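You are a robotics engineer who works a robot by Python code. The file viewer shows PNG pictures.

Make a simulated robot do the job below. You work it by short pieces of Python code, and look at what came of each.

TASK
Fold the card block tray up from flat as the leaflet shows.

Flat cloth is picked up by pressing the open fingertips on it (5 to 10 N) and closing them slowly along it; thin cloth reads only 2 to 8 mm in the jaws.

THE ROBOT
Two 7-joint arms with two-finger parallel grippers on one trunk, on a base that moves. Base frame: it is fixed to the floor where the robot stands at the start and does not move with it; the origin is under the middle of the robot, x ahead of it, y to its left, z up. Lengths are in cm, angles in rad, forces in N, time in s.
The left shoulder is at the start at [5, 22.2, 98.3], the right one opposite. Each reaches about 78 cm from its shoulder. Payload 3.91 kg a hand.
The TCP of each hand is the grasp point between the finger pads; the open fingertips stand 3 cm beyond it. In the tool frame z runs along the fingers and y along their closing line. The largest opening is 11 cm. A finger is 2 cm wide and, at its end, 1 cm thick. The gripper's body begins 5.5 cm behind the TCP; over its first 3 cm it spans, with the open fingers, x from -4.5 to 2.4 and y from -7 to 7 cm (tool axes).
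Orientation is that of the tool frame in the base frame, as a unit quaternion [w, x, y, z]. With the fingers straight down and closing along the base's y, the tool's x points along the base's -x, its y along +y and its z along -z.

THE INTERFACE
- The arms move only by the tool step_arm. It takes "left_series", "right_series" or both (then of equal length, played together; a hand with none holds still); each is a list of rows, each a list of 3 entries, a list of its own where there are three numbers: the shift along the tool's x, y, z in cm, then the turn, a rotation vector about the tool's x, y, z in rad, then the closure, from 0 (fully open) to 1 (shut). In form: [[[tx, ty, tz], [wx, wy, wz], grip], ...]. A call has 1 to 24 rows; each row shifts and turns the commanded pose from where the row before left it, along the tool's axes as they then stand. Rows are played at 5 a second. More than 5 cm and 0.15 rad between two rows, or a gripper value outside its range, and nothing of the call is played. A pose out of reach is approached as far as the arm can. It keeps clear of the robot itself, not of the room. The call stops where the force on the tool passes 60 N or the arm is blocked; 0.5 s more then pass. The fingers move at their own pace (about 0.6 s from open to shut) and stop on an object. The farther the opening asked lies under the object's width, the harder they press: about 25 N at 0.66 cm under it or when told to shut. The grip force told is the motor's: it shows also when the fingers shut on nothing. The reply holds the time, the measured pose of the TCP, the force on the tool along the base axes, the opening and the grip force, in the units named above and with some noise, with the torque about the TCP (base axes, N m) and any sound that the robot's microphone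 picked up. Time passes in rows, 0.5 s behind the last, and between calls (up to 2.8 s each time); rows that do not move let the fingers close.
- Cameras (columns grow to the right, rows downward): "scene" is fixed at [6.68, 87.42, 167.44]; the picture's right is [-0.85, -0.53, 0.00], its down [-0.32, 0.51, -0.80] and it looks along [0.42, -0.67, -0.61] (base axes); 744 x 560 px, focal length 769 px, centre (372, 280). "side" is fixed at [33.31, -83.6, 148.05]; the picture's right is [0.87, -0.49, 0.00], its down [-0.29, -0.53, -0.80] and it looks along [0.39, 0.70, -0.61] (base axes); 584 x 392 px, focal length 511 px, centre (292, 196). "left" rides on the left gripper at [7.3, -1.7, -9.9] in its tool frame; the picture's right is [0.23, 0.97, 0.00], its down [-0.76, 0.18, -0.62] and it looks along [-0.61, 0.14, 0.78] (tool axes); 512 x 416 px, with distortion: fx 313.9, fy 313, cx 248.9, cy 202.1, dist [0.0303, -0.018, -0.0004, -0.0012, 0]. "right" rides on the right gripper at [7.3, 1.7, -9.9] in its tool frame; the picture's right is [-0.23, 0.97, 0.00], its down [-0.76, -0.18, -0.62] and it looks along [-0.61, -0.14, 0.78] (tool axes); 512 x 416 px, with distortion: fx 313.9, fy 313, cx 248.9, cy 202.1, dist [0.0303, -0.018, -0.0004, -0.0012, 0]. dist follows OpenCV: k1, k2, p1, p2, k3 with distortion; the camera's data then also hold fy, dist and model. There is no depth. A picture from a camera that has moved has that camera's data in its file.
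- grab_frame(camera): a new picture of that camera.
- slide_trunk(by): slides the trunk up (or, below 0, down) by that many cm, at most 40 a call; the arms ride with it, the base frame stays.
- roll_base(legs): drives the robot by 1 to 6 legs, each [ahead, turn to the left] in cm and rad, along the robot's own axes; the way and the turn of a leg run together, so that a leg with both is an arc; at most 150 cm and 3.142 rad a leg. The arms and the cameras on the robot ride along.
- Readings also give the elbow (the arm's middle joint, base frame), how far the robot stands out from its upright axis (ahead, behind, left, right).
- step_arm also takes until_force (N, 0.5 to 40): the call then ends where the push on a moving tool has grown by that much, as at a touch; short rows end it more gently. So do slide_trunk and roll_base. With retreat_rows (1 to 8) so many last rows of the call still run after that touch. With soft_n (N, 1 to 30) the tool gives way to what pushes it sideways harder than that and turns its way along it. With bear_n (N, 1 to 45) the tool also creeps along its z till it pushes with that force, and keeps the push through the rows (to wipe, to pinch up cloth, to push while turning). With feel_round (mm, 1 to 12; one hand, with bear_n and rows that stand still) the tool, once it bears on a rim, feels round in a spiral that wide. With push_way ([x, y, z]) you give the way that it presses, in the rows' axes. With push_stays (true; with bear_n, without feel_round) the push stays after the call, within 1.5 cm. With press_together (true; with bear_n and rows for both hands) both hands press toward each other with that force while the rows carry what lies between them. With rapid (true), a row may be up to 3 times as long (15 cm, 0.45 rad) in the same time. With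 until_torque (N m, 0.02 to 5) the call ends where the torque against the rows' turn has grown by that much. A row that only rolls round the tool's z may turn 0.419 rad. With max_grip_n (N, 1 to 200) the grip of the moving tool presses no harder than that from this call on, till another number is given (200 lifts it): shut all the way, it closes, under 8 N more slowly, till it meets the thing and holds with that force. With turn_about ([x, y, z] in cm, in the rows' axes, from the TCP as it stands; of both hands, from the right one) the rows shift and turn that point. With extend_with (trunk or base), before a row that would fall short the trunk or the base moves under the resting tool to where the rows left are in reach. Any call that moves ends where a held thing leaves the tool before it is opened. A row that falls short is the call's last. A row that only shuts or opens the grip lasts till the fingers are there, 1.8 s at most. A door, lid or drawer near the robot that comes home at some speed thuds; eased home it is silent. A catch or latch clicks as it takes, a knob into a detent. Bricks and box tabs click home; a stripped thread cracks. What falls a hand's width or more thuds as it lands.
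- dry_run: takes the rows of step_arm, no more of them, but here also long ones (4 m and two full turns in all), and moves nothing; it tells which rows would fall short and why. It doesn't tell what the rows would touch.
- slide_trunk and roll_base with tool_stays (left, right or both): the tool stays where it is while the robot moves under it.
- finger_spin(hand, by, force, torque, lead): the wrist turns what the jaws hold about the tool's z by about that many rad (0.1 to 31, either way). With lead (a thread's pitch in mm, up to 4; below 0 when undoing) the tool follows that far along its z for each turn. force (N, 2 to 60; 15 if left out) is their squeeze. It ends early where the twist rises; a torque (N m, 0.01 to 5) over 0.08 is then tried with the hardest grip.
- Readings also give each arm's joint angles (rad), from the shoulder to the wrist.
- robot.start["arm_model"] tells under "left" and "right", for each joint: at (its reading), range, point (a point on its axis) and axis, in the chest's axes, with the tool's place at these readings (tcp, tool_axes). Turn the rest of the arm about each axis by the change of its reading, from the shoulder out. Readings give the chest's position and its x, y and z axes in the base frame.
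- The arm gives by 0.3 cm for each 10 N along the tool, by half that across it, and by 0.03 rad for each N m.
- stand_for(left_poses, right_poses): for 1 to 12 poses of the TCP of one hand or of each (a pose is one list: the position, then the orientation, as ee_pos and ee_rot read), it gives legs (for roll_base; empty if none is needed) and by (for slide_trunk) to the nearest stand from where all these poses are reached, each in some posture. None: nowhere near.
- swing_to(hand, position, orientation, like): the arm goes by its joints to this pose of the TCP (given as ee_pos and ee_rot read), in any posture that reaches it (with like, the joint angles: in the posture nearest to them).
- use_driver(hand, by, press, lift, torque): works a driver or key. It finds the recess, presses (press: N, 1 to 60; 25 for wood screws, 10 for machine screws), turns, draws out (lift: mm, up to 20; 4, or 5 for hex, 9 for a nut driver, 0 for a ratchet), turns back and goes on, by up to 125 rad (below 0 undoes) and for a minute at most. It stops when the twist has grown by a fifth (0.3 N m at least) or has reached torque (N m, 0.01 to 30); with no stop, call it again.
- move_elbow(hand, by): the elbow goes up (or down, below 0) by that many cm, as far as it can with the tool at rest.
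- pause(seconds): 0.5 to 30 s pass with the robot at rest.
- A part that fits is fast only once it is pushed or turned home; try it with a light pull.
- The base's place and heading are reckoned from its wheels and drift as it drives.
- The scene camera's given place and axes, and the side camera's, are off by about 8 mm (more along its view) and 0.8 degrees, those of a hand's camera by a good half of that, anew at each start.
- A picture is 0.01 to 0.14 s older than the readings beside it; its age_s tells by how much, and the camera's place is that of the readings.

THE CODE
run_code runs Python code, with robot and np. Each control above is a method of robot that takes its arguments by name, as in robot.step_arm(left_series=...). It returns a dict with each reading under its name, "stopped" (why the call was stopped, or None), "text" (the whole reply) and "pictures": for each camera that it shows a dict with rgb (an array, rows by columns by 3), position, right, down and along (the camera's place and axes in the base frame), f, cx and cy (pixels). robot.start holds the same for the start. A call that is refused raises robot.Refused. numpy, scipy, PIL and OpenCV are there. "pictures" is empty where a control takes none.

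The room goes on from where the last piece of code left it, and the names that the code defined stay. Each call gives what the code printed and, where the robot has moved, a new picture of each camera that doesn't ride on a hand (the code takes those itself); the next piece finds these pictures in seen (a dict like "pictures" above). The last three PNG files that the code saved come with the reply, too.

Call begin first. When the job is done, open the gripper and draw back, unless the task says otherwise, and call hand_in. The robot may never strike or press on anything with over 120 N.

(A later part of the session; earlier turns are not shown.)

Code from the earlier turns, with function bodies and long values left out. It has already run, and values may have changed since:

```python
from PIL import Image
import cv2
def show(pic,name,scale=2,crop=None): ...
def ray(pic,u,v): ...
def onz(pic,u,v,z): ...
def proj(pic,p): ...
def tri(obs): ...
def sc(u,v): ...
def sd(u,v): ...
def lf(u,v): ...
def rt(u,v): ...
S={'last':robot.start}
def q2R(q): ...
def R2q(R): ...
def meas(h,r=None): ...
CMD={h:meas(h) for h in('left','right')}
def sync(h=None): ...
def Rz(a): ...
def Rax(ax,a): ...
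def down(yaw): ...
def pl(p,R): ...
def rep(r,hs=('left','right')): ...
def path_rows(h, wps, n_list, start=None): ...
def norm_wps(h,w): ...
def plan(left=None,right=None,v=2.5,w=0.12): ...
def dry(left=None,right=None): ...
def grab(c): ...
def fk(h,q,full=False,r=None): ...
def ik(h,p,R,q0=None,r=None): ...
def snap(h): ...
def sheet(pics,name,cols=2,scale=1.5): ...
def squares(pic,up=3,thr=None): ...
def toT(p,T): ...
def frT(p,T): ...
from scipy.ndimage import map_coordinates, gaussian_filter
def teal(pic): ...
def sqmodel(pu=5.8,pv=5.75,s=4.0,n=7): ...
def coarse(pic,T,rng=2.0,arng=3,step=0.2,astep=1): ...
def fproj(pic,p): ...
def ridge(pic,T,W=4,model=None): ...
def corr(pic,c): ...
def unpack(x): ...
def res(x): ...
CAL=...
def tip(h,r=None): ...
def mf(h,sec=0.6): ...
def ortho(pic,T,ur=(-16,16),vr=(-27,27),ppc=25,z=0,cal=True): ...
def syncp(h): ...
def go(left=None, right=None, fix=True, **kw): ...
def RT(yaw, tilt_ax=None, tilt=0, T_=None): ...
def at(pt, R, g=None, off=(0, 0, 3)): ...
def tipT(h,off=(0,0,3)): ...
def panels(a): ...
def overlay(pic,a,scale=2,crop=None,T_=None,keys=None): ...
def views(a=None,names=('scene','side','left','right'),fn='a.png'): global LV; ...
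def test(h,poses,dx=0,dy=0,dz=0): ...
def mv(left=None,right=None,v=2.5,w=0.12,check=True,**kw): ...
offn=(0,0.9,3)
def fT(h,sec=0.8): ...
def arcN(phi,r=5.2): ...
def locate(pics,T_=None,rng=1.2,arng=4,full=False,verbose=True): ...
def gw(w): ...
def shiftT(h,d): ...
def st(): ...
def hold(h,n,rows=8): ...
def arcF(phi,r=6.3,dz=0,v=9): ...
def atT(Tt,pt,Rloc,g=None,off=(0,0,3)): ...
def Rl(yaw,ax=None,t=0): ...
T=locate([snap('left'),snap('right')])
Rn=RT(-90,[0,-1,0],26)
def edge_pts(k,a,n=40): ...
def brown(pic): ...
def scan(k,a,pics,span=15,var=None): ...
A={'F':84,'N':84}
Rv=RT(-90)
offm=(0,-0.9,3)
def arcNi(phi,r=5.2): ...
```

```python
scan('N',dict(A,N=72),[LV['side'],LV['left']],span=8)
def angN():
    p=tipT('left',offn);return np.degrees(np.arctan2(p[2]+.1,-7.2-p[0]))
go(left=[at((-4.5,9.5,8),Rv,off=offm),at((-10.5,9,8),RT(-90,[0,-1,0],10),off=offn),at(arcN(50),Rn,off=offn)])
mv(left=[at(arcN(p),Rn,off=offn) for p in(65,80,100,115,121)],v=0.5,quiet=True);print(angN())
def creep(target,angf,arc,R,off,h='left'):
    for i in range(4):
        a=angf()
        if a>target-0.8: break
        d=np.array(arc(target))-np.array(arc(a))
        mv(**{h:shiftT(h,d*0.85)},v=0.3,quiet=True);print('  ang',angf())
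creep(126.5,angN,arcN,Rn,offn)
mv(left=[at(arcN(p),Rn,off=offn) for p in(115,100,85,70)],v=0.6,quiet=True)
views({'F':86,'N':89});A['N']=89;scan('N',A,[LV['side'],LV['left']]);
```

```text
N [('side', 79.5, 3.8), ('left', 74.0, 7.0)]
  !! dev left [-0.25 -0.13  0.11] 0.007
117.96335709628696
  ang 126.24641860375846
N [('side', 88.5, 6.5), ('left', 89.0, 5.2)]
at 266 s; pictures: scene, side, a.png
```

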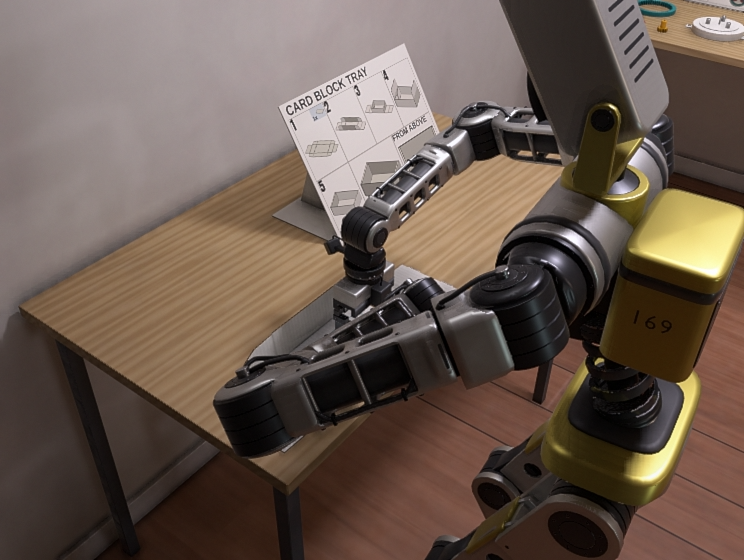

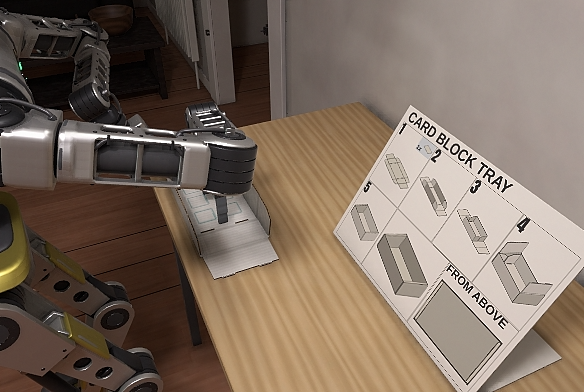

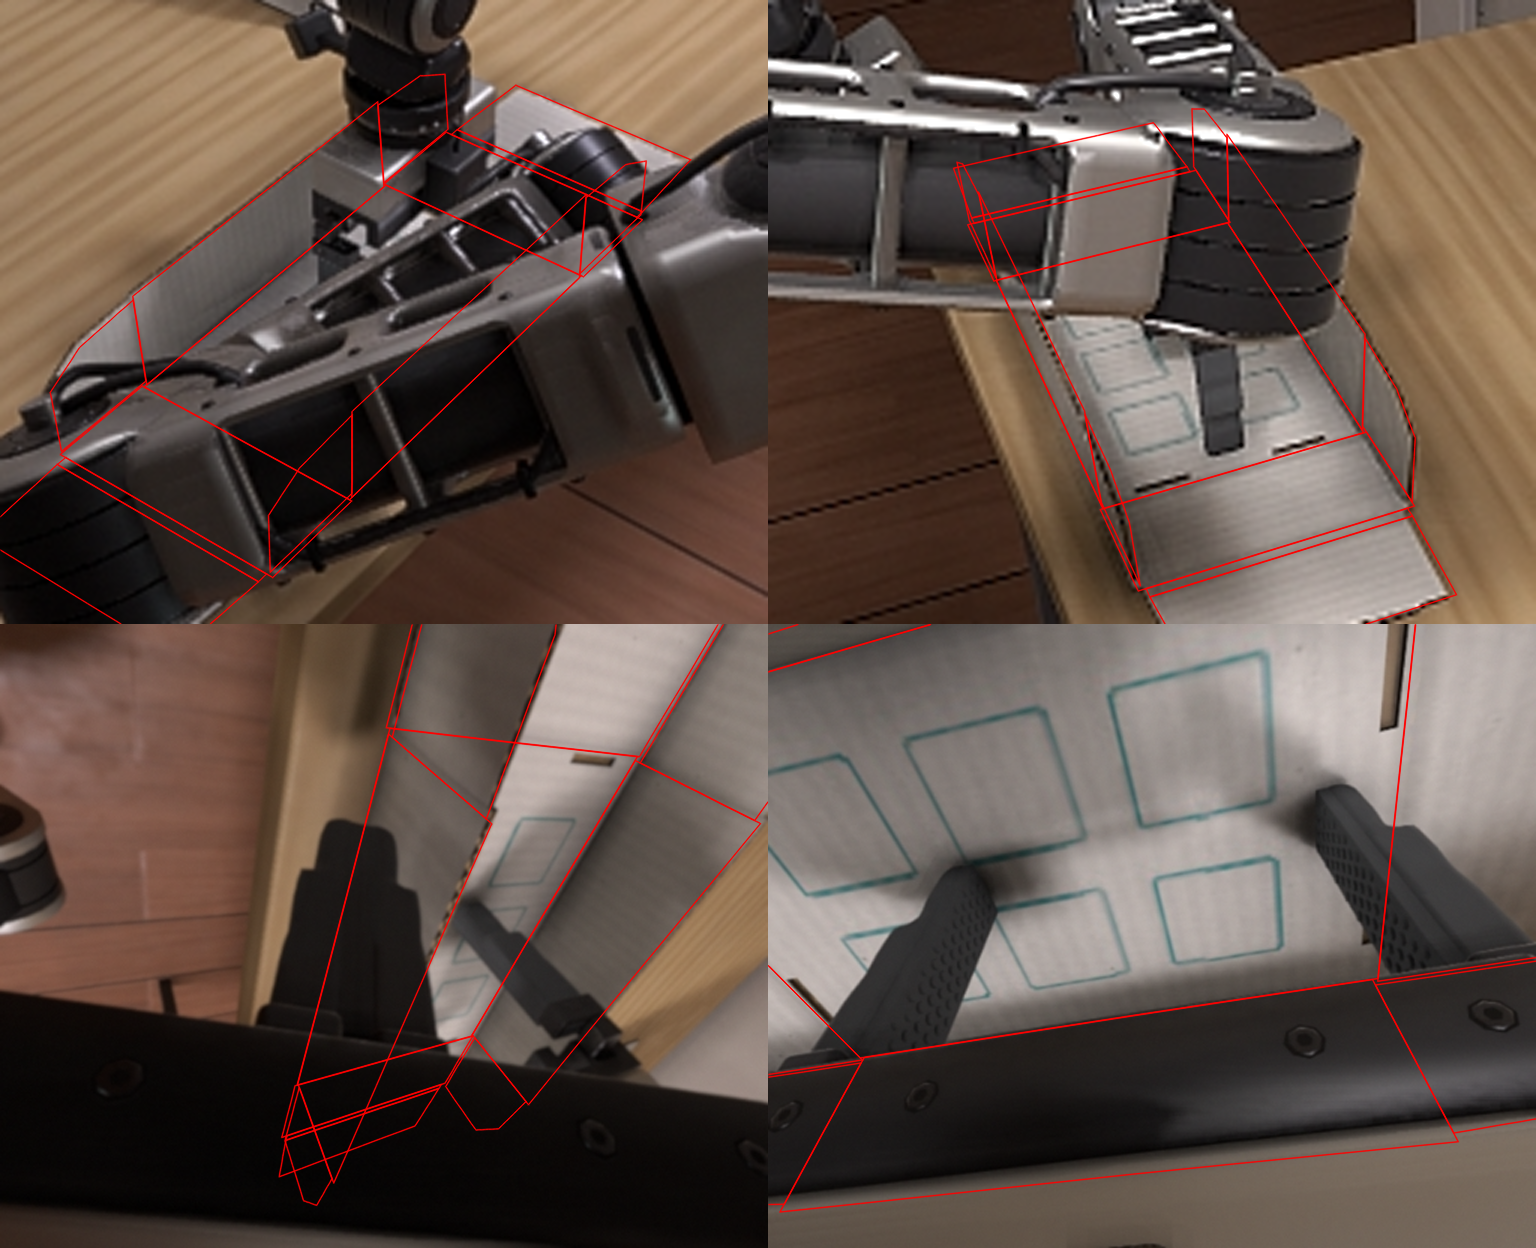

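```python
Rfar=RT(-90,[0,1,0],24)
def arcFo(phi,r=5.2): return (7.2+r*np.cos(np.radians(phi)),9,r*np.sin(np.radians(phi))-0.1)
def angF():
    p=tipT('left',offm);return np.degrees(np.arctan2(p[2]+.1,p[0]-7.2))
go(left=[at((-10,9.5,8.5),RT(-90,[0,-1,0],10),off=offn),at((0,10,8.5),Rv),at((10,9,8.5),Rfar,off=offm),at(arcFo(65),Rfar,off=offm)])
mv(left=[at(arcFo(p),Rfar,off=offm) for p in(80,100,112,119)],v=0.5,quiet=True);print(angF())
creep(124.5,angF,arcFo,Rfar,offm)
mv(left=[at(arcFo(p),Rfar,off=offm) for p in(115,100,85,70)],v=0.6,quiet=True)
A['F']=89;views(A);scan('F',A,[LV['side'],LV['left'],LV['scene']]);scan('N',A,[LV['side'],LV['left'],LV['scene']]);
```

```text
!! dev left [0.15 0.04 0.26] 0.006
  !! dev left [ 0.2  -0.27  0.4 ] 0.006
114.95500097955659
  !! dev left [ 0.17 -0.1   0.33] 0.006
  ang 123.46563146886656
  !! dev left [ 0.22 -0.11  0.37] 0.006
  ang 123.61237428280477
  !! dev left [ 0.14 -0.11  0.42] 0.005
  ang 124.78000072096546
  !! dev left [-0.04 -0.07  0.38] 0.005
F [('side', 96.5, 1.6), ('left', 95.5, 15.9), ('scene', 95.0, 1.2)]
N [('side', 88.5, 6.5), ('left', 103.0, 0.5), ('scene', 88.0, 5.4)]
at 278 s; pictures: scene, side, a.png
```

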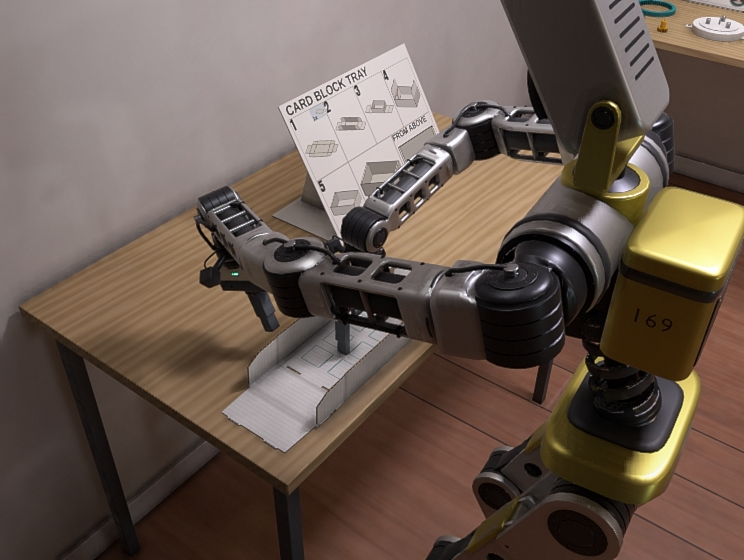

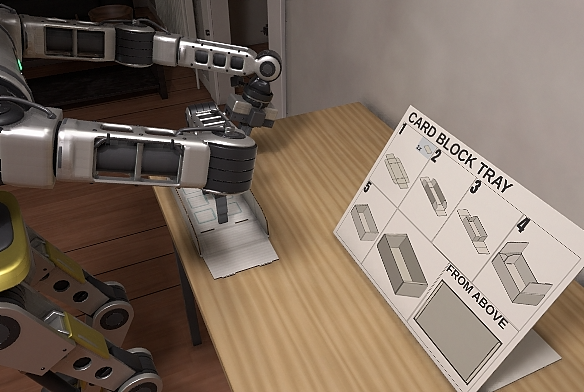

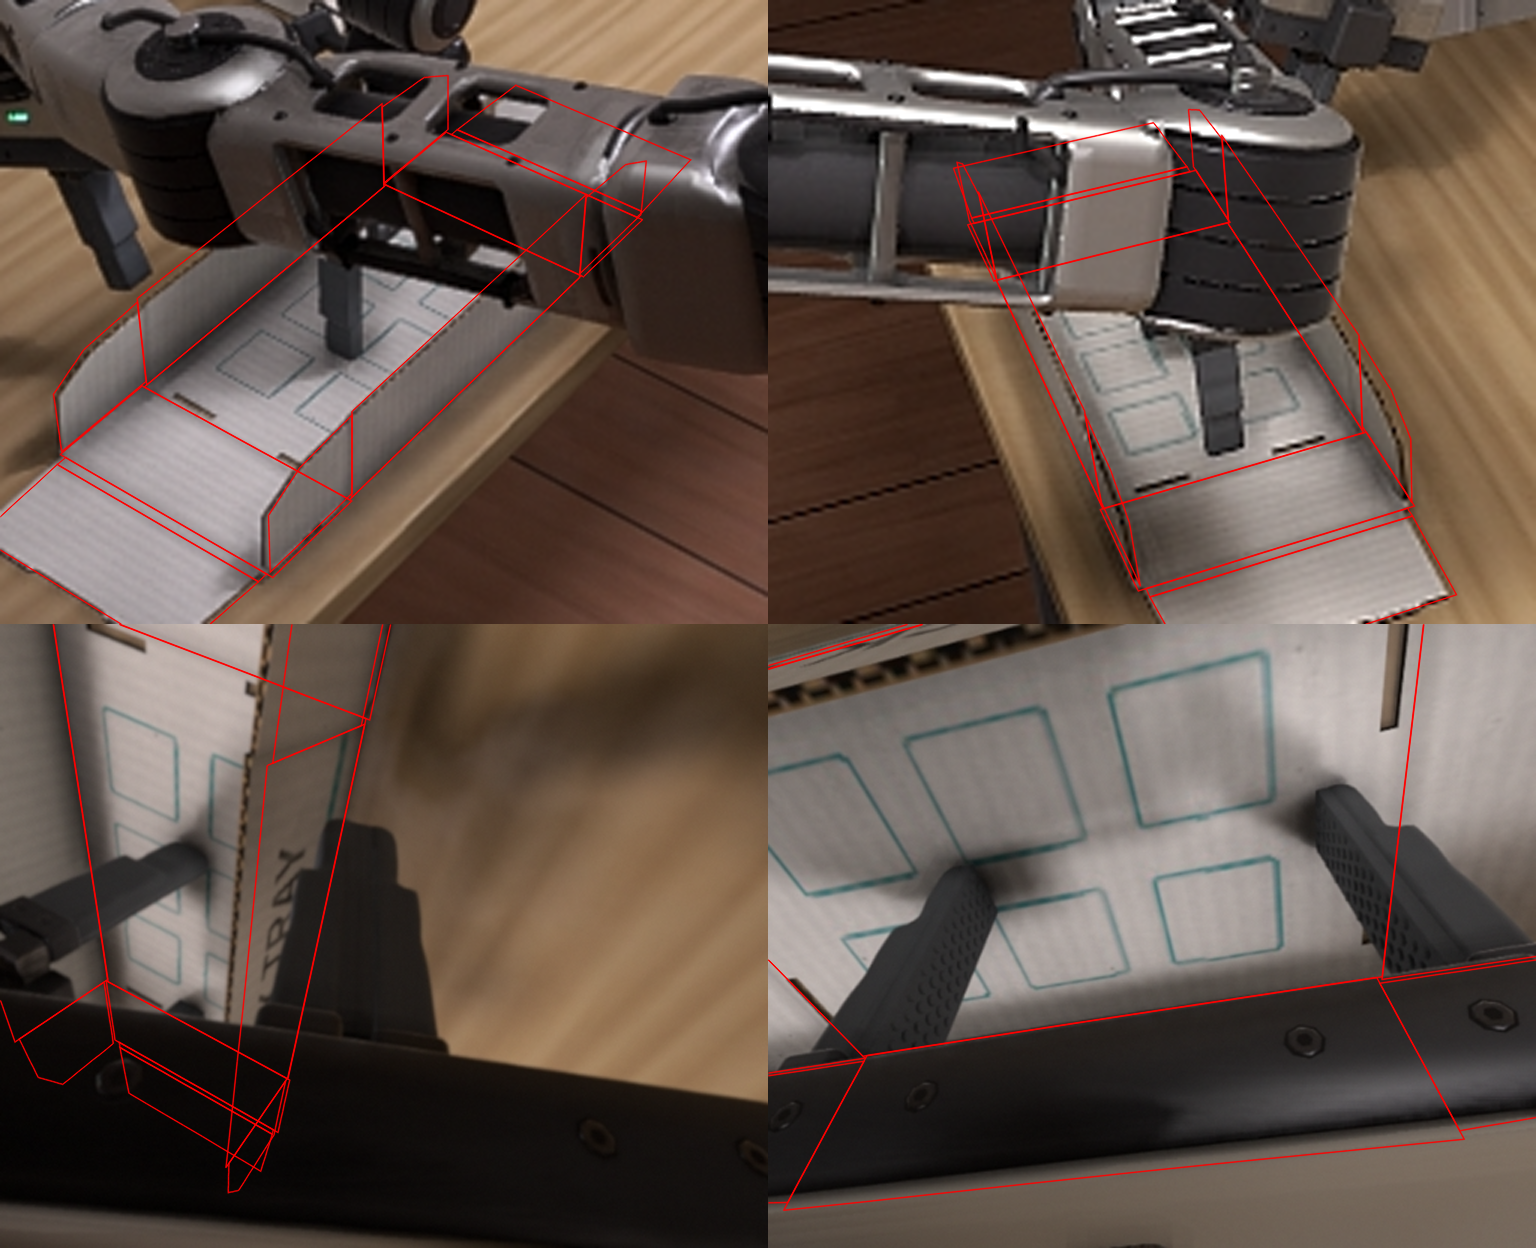

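```python
def arcFi(phi,r=5.2): return (7.2+r*np.cos(np.radians(phi)),9.5,r*np.sin(np.radians(phi)))
def angFi():
    p=tipT('left',offn);return np.degrees(np.arctan2(p[2],p[0]-7.2))
go(left=[at((10,9.5,8.5),RT(-90,[0,1,0],10),off=offm),at((4.5,9.5,8.5),Rv,off=offn),at((4.8,9.5,5),Rv,off=offn)])
for tg in(78,75.5,73.5,72):
    mv(left=[at(arcFi(p),Rv,off=offn) for p in(100,88,tg)],v=0.4,quiet=True);a=angFi()
    go(left=at(arcFi(112),Rv,off=offn),v=0.6)
    o=scan('F',A,[snap('left'),snap('side')],span=9);print(a)
    if o[0][1]<90.6: break
A['F']=o[0][1];views(A)
```

```text
F [('left', 84.0, 7.3), ('side', 86.5, 3.3)]
80.75093278163462
at 285 s; pictures: scene, side, a.png
```

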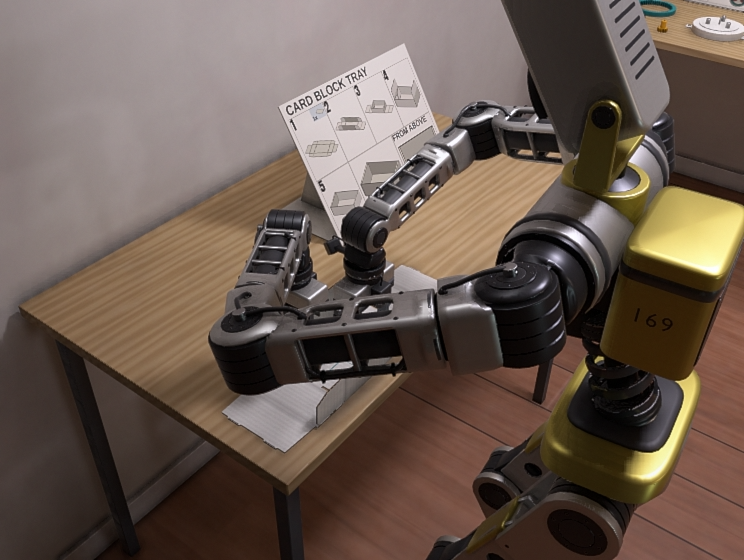

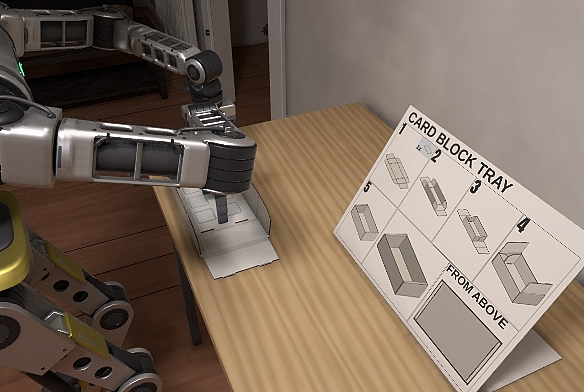

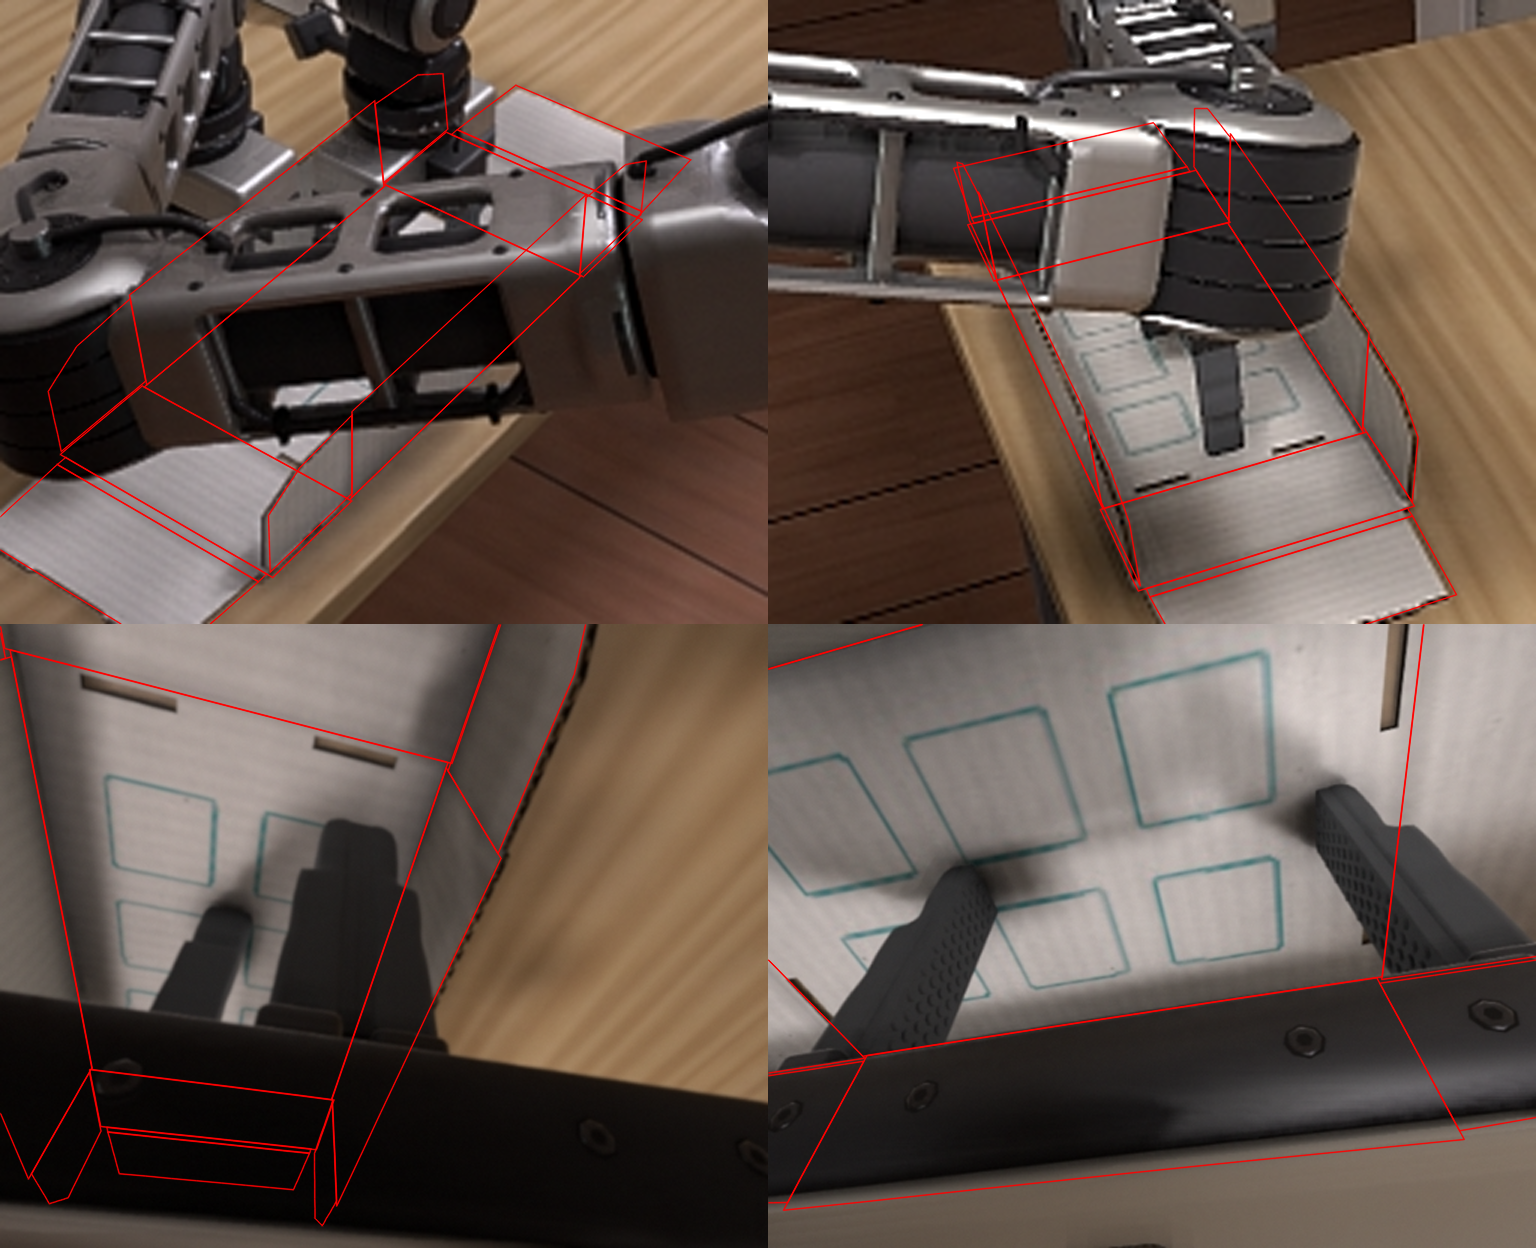

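```python
def earpose(su,sv,psi,r=4.8,z=1.3,gap=0.0,tilt=9):
    s,c=np.sin(np.radians(psi)),np.cos(np.radians(psi))
    d=np.array([-su*s,sv*c,0]);n=np.array([su*c,sv*s,0])
    k=np.clip((psi-90)/12,-1,1)          # which corner leads
    corner=np.array([su*k*0.95,-sv*1.0,0])
    h=0.95*abs(c)+1.0*abs(s)
    ctr=np.array([su*7.2,sv*11,z])+d*(r-corner@d)+n*(h+0.24+gap)
    R=Rz(T[3])@Rax(np.cross([0,0,1],n),tilt)@down(-90*sv)
    return at(ctr,R,1.0)
def earang(h,su,sv):
    p=tipT(h);best=None
    for psi in np.arange(0,170,.25):
        s,c=np.sin(np.radians(psi)),np.cos(np.radians(psi));n=np.array([su*c,sv*s,0])
        e=(p-[su*7.2,sv*11,0])@n-(0.95*abs(c)+abs(s)+.24)
        if e<0: return psi
def up(w,dz): return (w[0]+[0,0,dz],)+tuple(w[1:])
def fold_ear(h,su,sv,top=124,start=-12,back=60):
    w0=earpose(su,sv,start)
    go(**{h:[(np.r_[CMD[h][0][:2],T[2]+11.3],),up(w0,7),w0]})
    ps=list(np.arange(start+12,top-12,12))+[top-8]
    mv(**{h:[earpose(su,sv,p) for p in ps]},v=0.7,quiet=True);print('ang',earang(h,su,sv))
    for i in range(3):
        a=earang(h,su,sv)
        if a>top-1.5: break
        d=earpose(su,sv,top)[0]-earpose(su,sv,a)[0]
        mv(**{h:(CMD[h][0]+d*.9,)},v=0.3,quiet=True);print('ang',earang(h,su,sv))
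    print(fT(h))
    global MID; MID=snap(h)
    mv(**{h:[earpose(su,sv,p) for p in np.arange(top-12,back-1,-12)]},v=0.8,quiet=True)
fold_ear('left',1,1)
Image.fromarray(overlay(MID,dict(A,FL=124))).save('b.png')
A['FL']=88;views(A)
scan('FL',A,[LV['left'],LV['scene']],span=20);scan('F',A,[LV['left'],LV['side']],span=8);
```

```text
ang 0.0
  !! dev left [ 0.13 -0.03  0.58] 0.009
ang 0.0
  !! dev left [ 0.12 -0.07  0.65] 0.006
ang 0.0
  !! dev left [-0.03 -0.29  0.76] 0.01
ang 0.0
[ 0.29  0.02 -0.11]
  !! dev left [-0.73 -0.53  0.47] 0.016
FL [('left', 91.0, 1.7), ('scene', 89.0, 6.3)]
F [('left', 90.0, 0.2), ('side', 91.5, 0.4)]
at 322 s; pictures: scene, side, b.png, a.png
```

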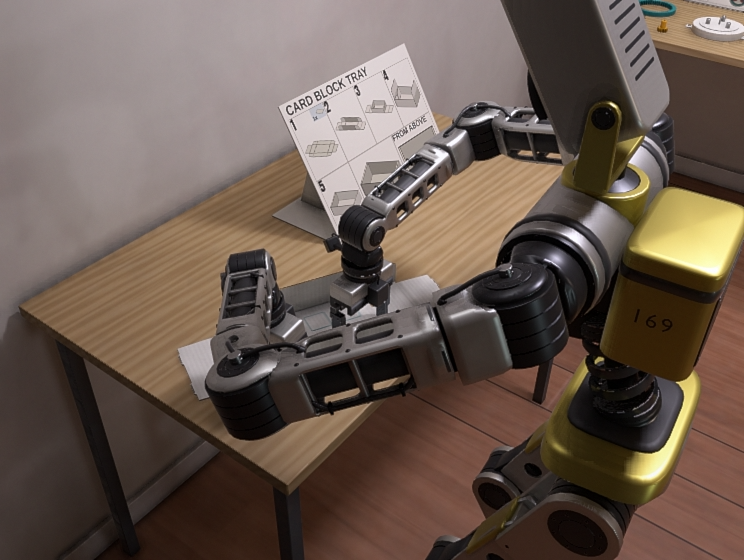

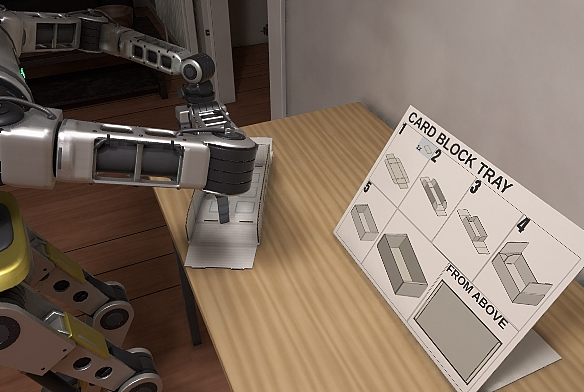

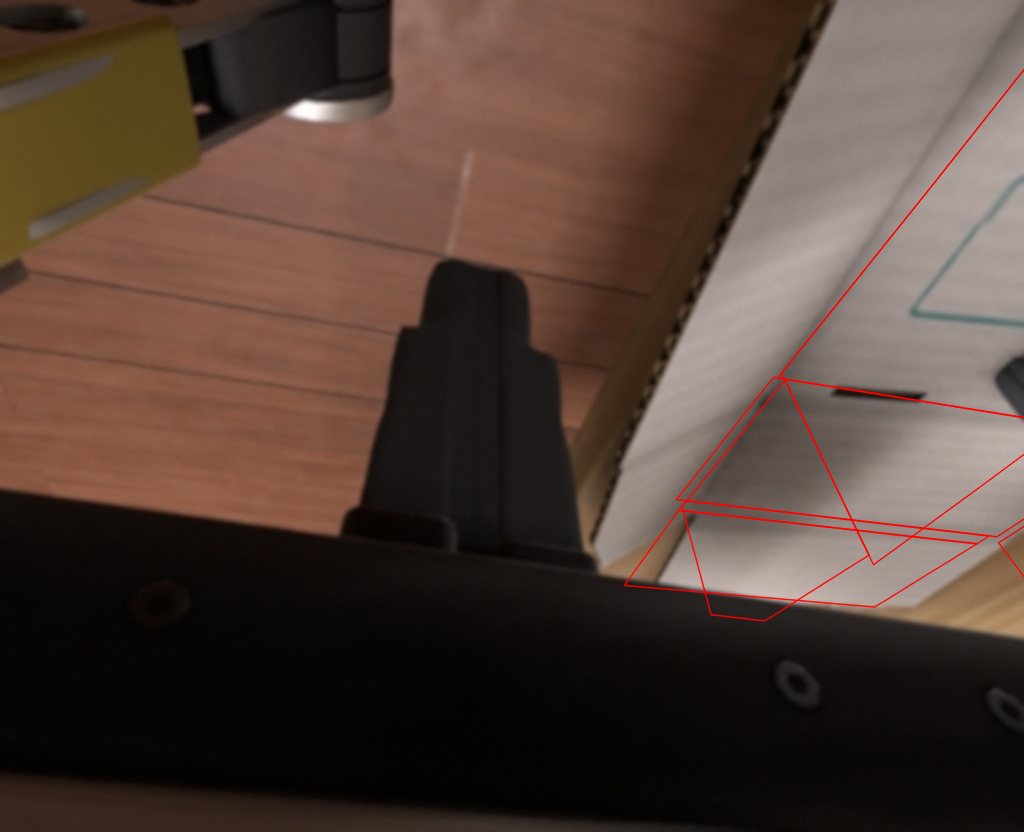

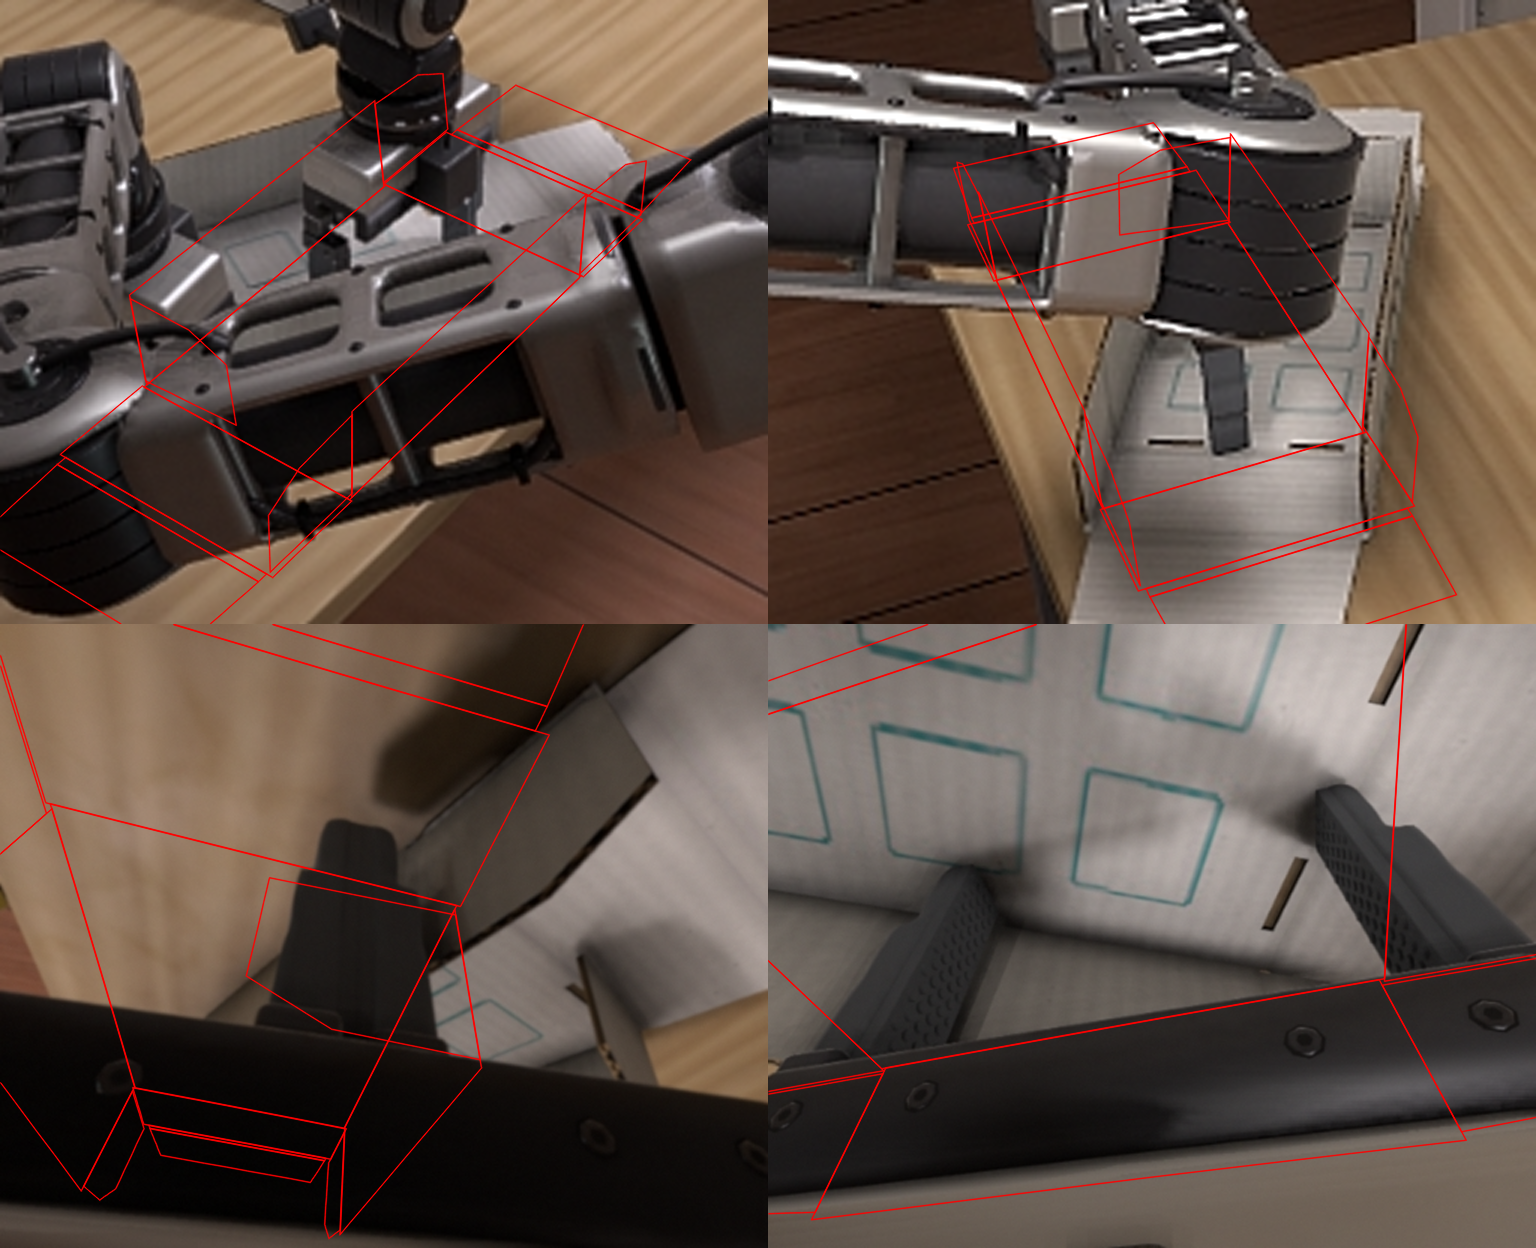

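```python
print(S['last']['text']);st()
sync()
go(left=shiftT('left',[0,0,9]),v=1.2)
mv(right=shiftT('right',[0,0,2]),v=0.5,quiet=True)
st()
views(None)
```

```text
t: 322.3
left_ee_pos: [65.33, 19.85, 83.0]
left_ee_rot: [0.018, 0.73, 0.679, -0.08]
left_ft_force: [-10.3, -0.7, -0.2]
left_moment: [0.0, -0.04, -0.11]
left_grip_width: 0.0
left_finger_force: 0.9
left_joint angles: [1.187, 0.677, -1.492, 1.606, 1.426, -1.368, -0.74]
left_elbow: [48.47, 43.87, 106.63]
right_ee_pos: [61.29, 2.36, 81.25]
right_ee_rot: [0.0, 0.998, -0.056, 0.003]
right_ft_force: [9.7, -1.1, 20.6]
right_still pressing with: 20
right_moment: [-0.16, 0.34, -1.18]
right_grip_width: 10.39
right_finger_force: 0.1
right_joint angles: [1.302, 0.311, -1.754, 1.634, 1.286, -1.328, -1.637]
right_elbow: [54.41, -24.71, 107.83]
left joints allow a turn about the tool's z of: [2.269, -3.665]
trunk travel left (down, up): [-39.7, 8.5]
robot x, y, heading: [20.89, 4.42, 0.011]
stands out: [51.0, 29.3, 45.7, 35.5]
chest position: [21.16, 4.54, 115.71]
chest axes: [[1.0, 0.0096, 0.0014], [-0.0096, 1.0, 0.0], [-0.0014, 0.0, 1.0]]
  left tip [ 3.21 13.75  1.78] F [-11.02  -0.25  -0.67] M [-0.02 -0.07 -0.1 ] dev [-0.68 -0.58  0.48] [ 0.04  0.88 -0.37] w 0.0
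  right tip [ 0.58 -3.55 -0.02] F [ 8.94 -0.17 21.07] M [-0.16  0.33 -1.19] dev [ 0.6  -0.06  0.05] [ 0.01 -0.46 -2.52] w 10.39
  !! dev right [-0.66 -0.04 -1.  ] 0.044
  left tip [ 3.31 13.7  10.62] F [ 0.19  0.02 -0.28] M [ 0.03 -0.02  0.03] dev [ 0.08 -0.03 -0.16] [-0.31 -0.32  0.2 ] w 0.0
  right tip [-0.09 -3.63  1.  ] F [ 0.09  0.35 -0.08] M [0.04 0.01 0.  ] dev [-0.66 -0.08 -0.98] [0.1  0.23 2.53] w 10.45
at 328 s; pictures: scene, side, a.png
```

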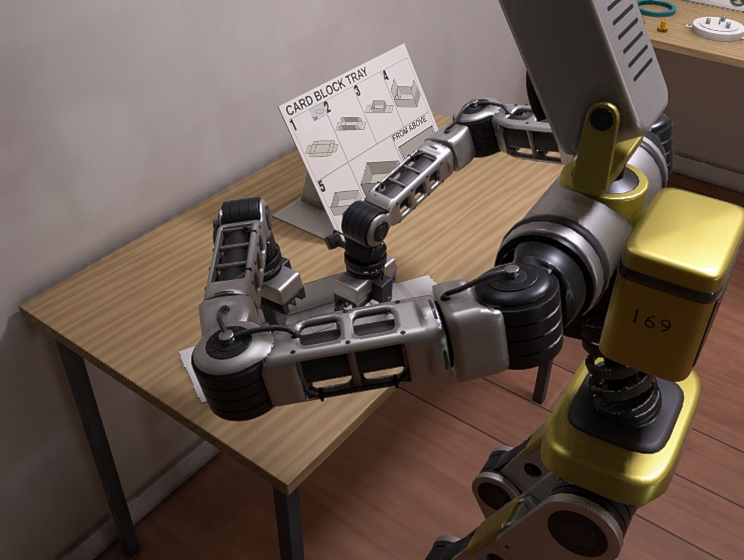

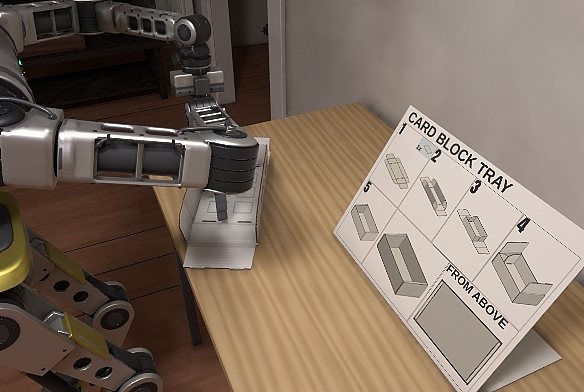

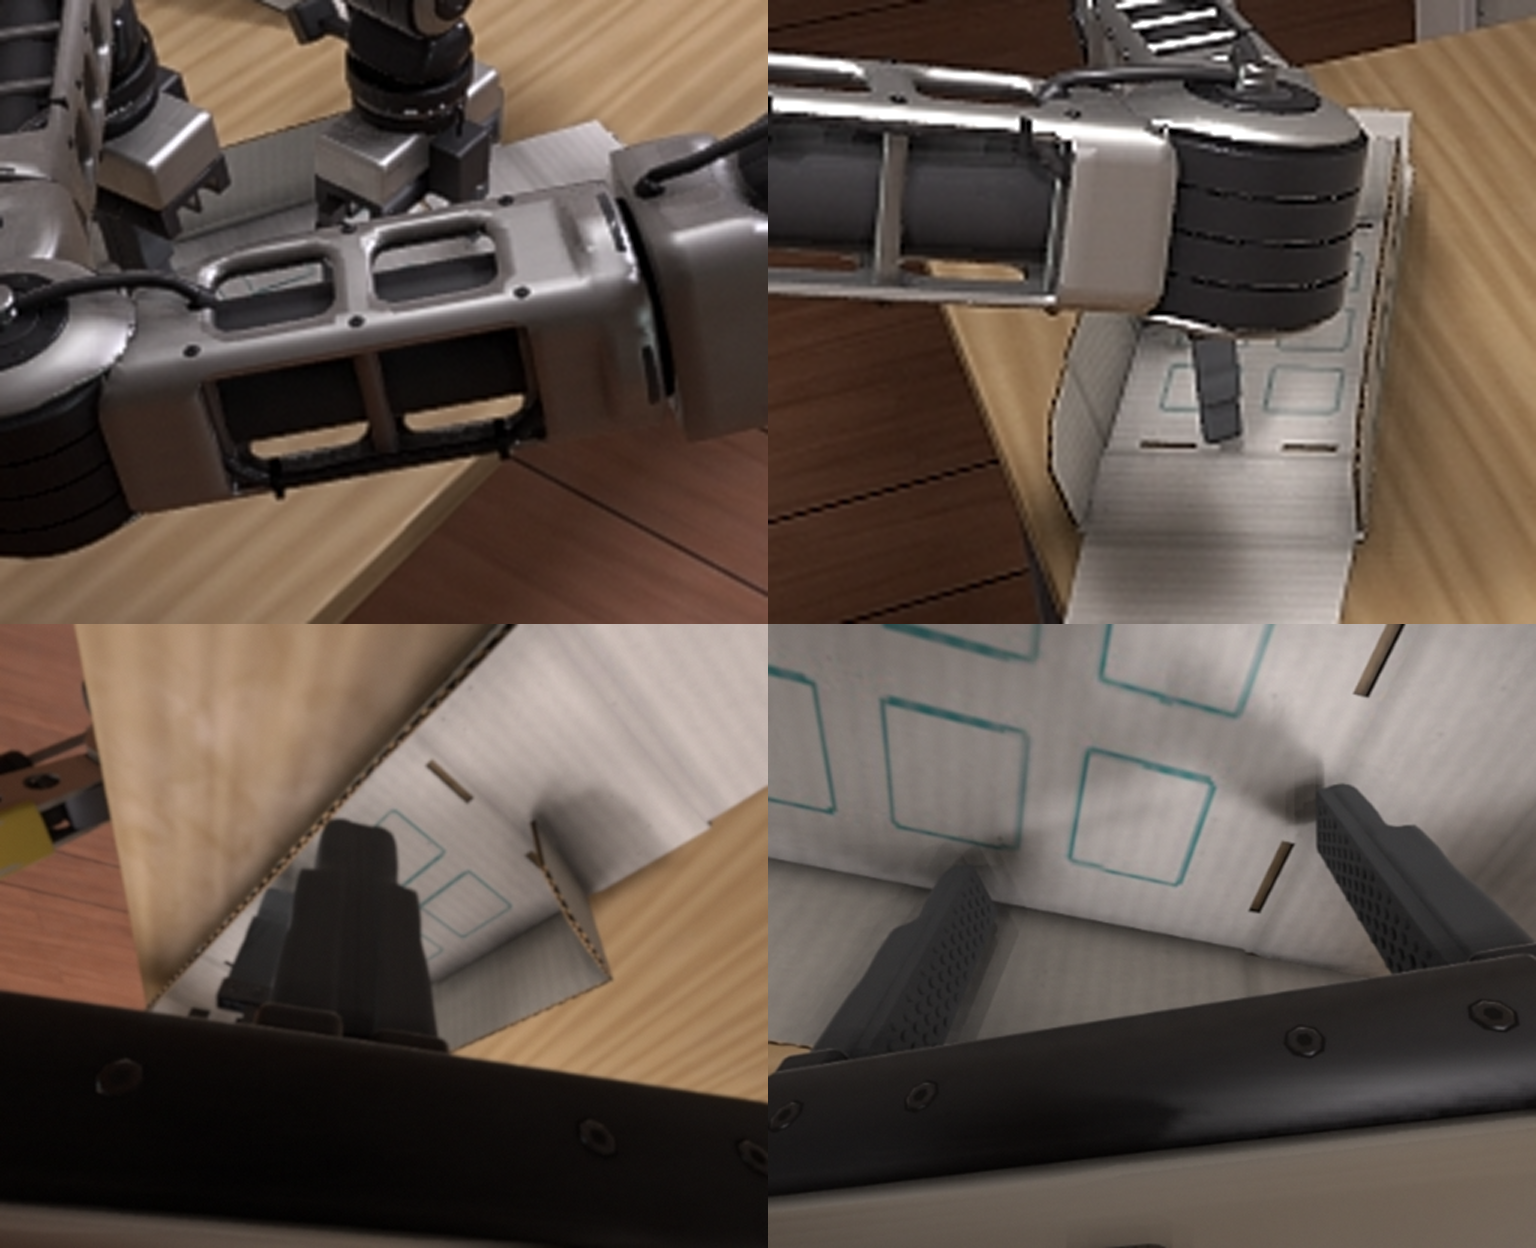

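```python
sync()
go(right=shiftT('right',[0,0,11]),v=1.2)
Tg=np.array([65.2,3.2,78.27,-32])
go(left=((68,22,95),down(-122)),right=((59,-8,97),down(58)))
pl_,pr_=snap('left'),snap('right')
T=locate([pl_,pr_],Tg,rng=3,arng=7)
A={'F':85,'N':68,'FL':88}
views(A);views(None,fn='b.png')
scan('N',A,LV.values());scan('F',A,LV.values());scan('FL',A,LV.values(),span=25);
```

```text
T [ 66.66   5.66  78.27 -30.6 ] n [73, 166] rms 0.34
N [('scene', 76.0, 1.6), ('side', 77.5, 0.8), ('left', 78.0, 2.1), ('right', 78.5, 9.9)]
F [('scene', 95.5, 11.2), ('side', 92.5, 22.1), ('left', 93.0, 11.2), ('right', 93.0, 11.8)]
FL [('scene', 106.5, 6.5), ('side', 112.5, 0.6), ('left', 80.5, 10.8), ('right', 63.0, 0.4)]
at 336 s; pictures: scene, side, a.png, b.png
```

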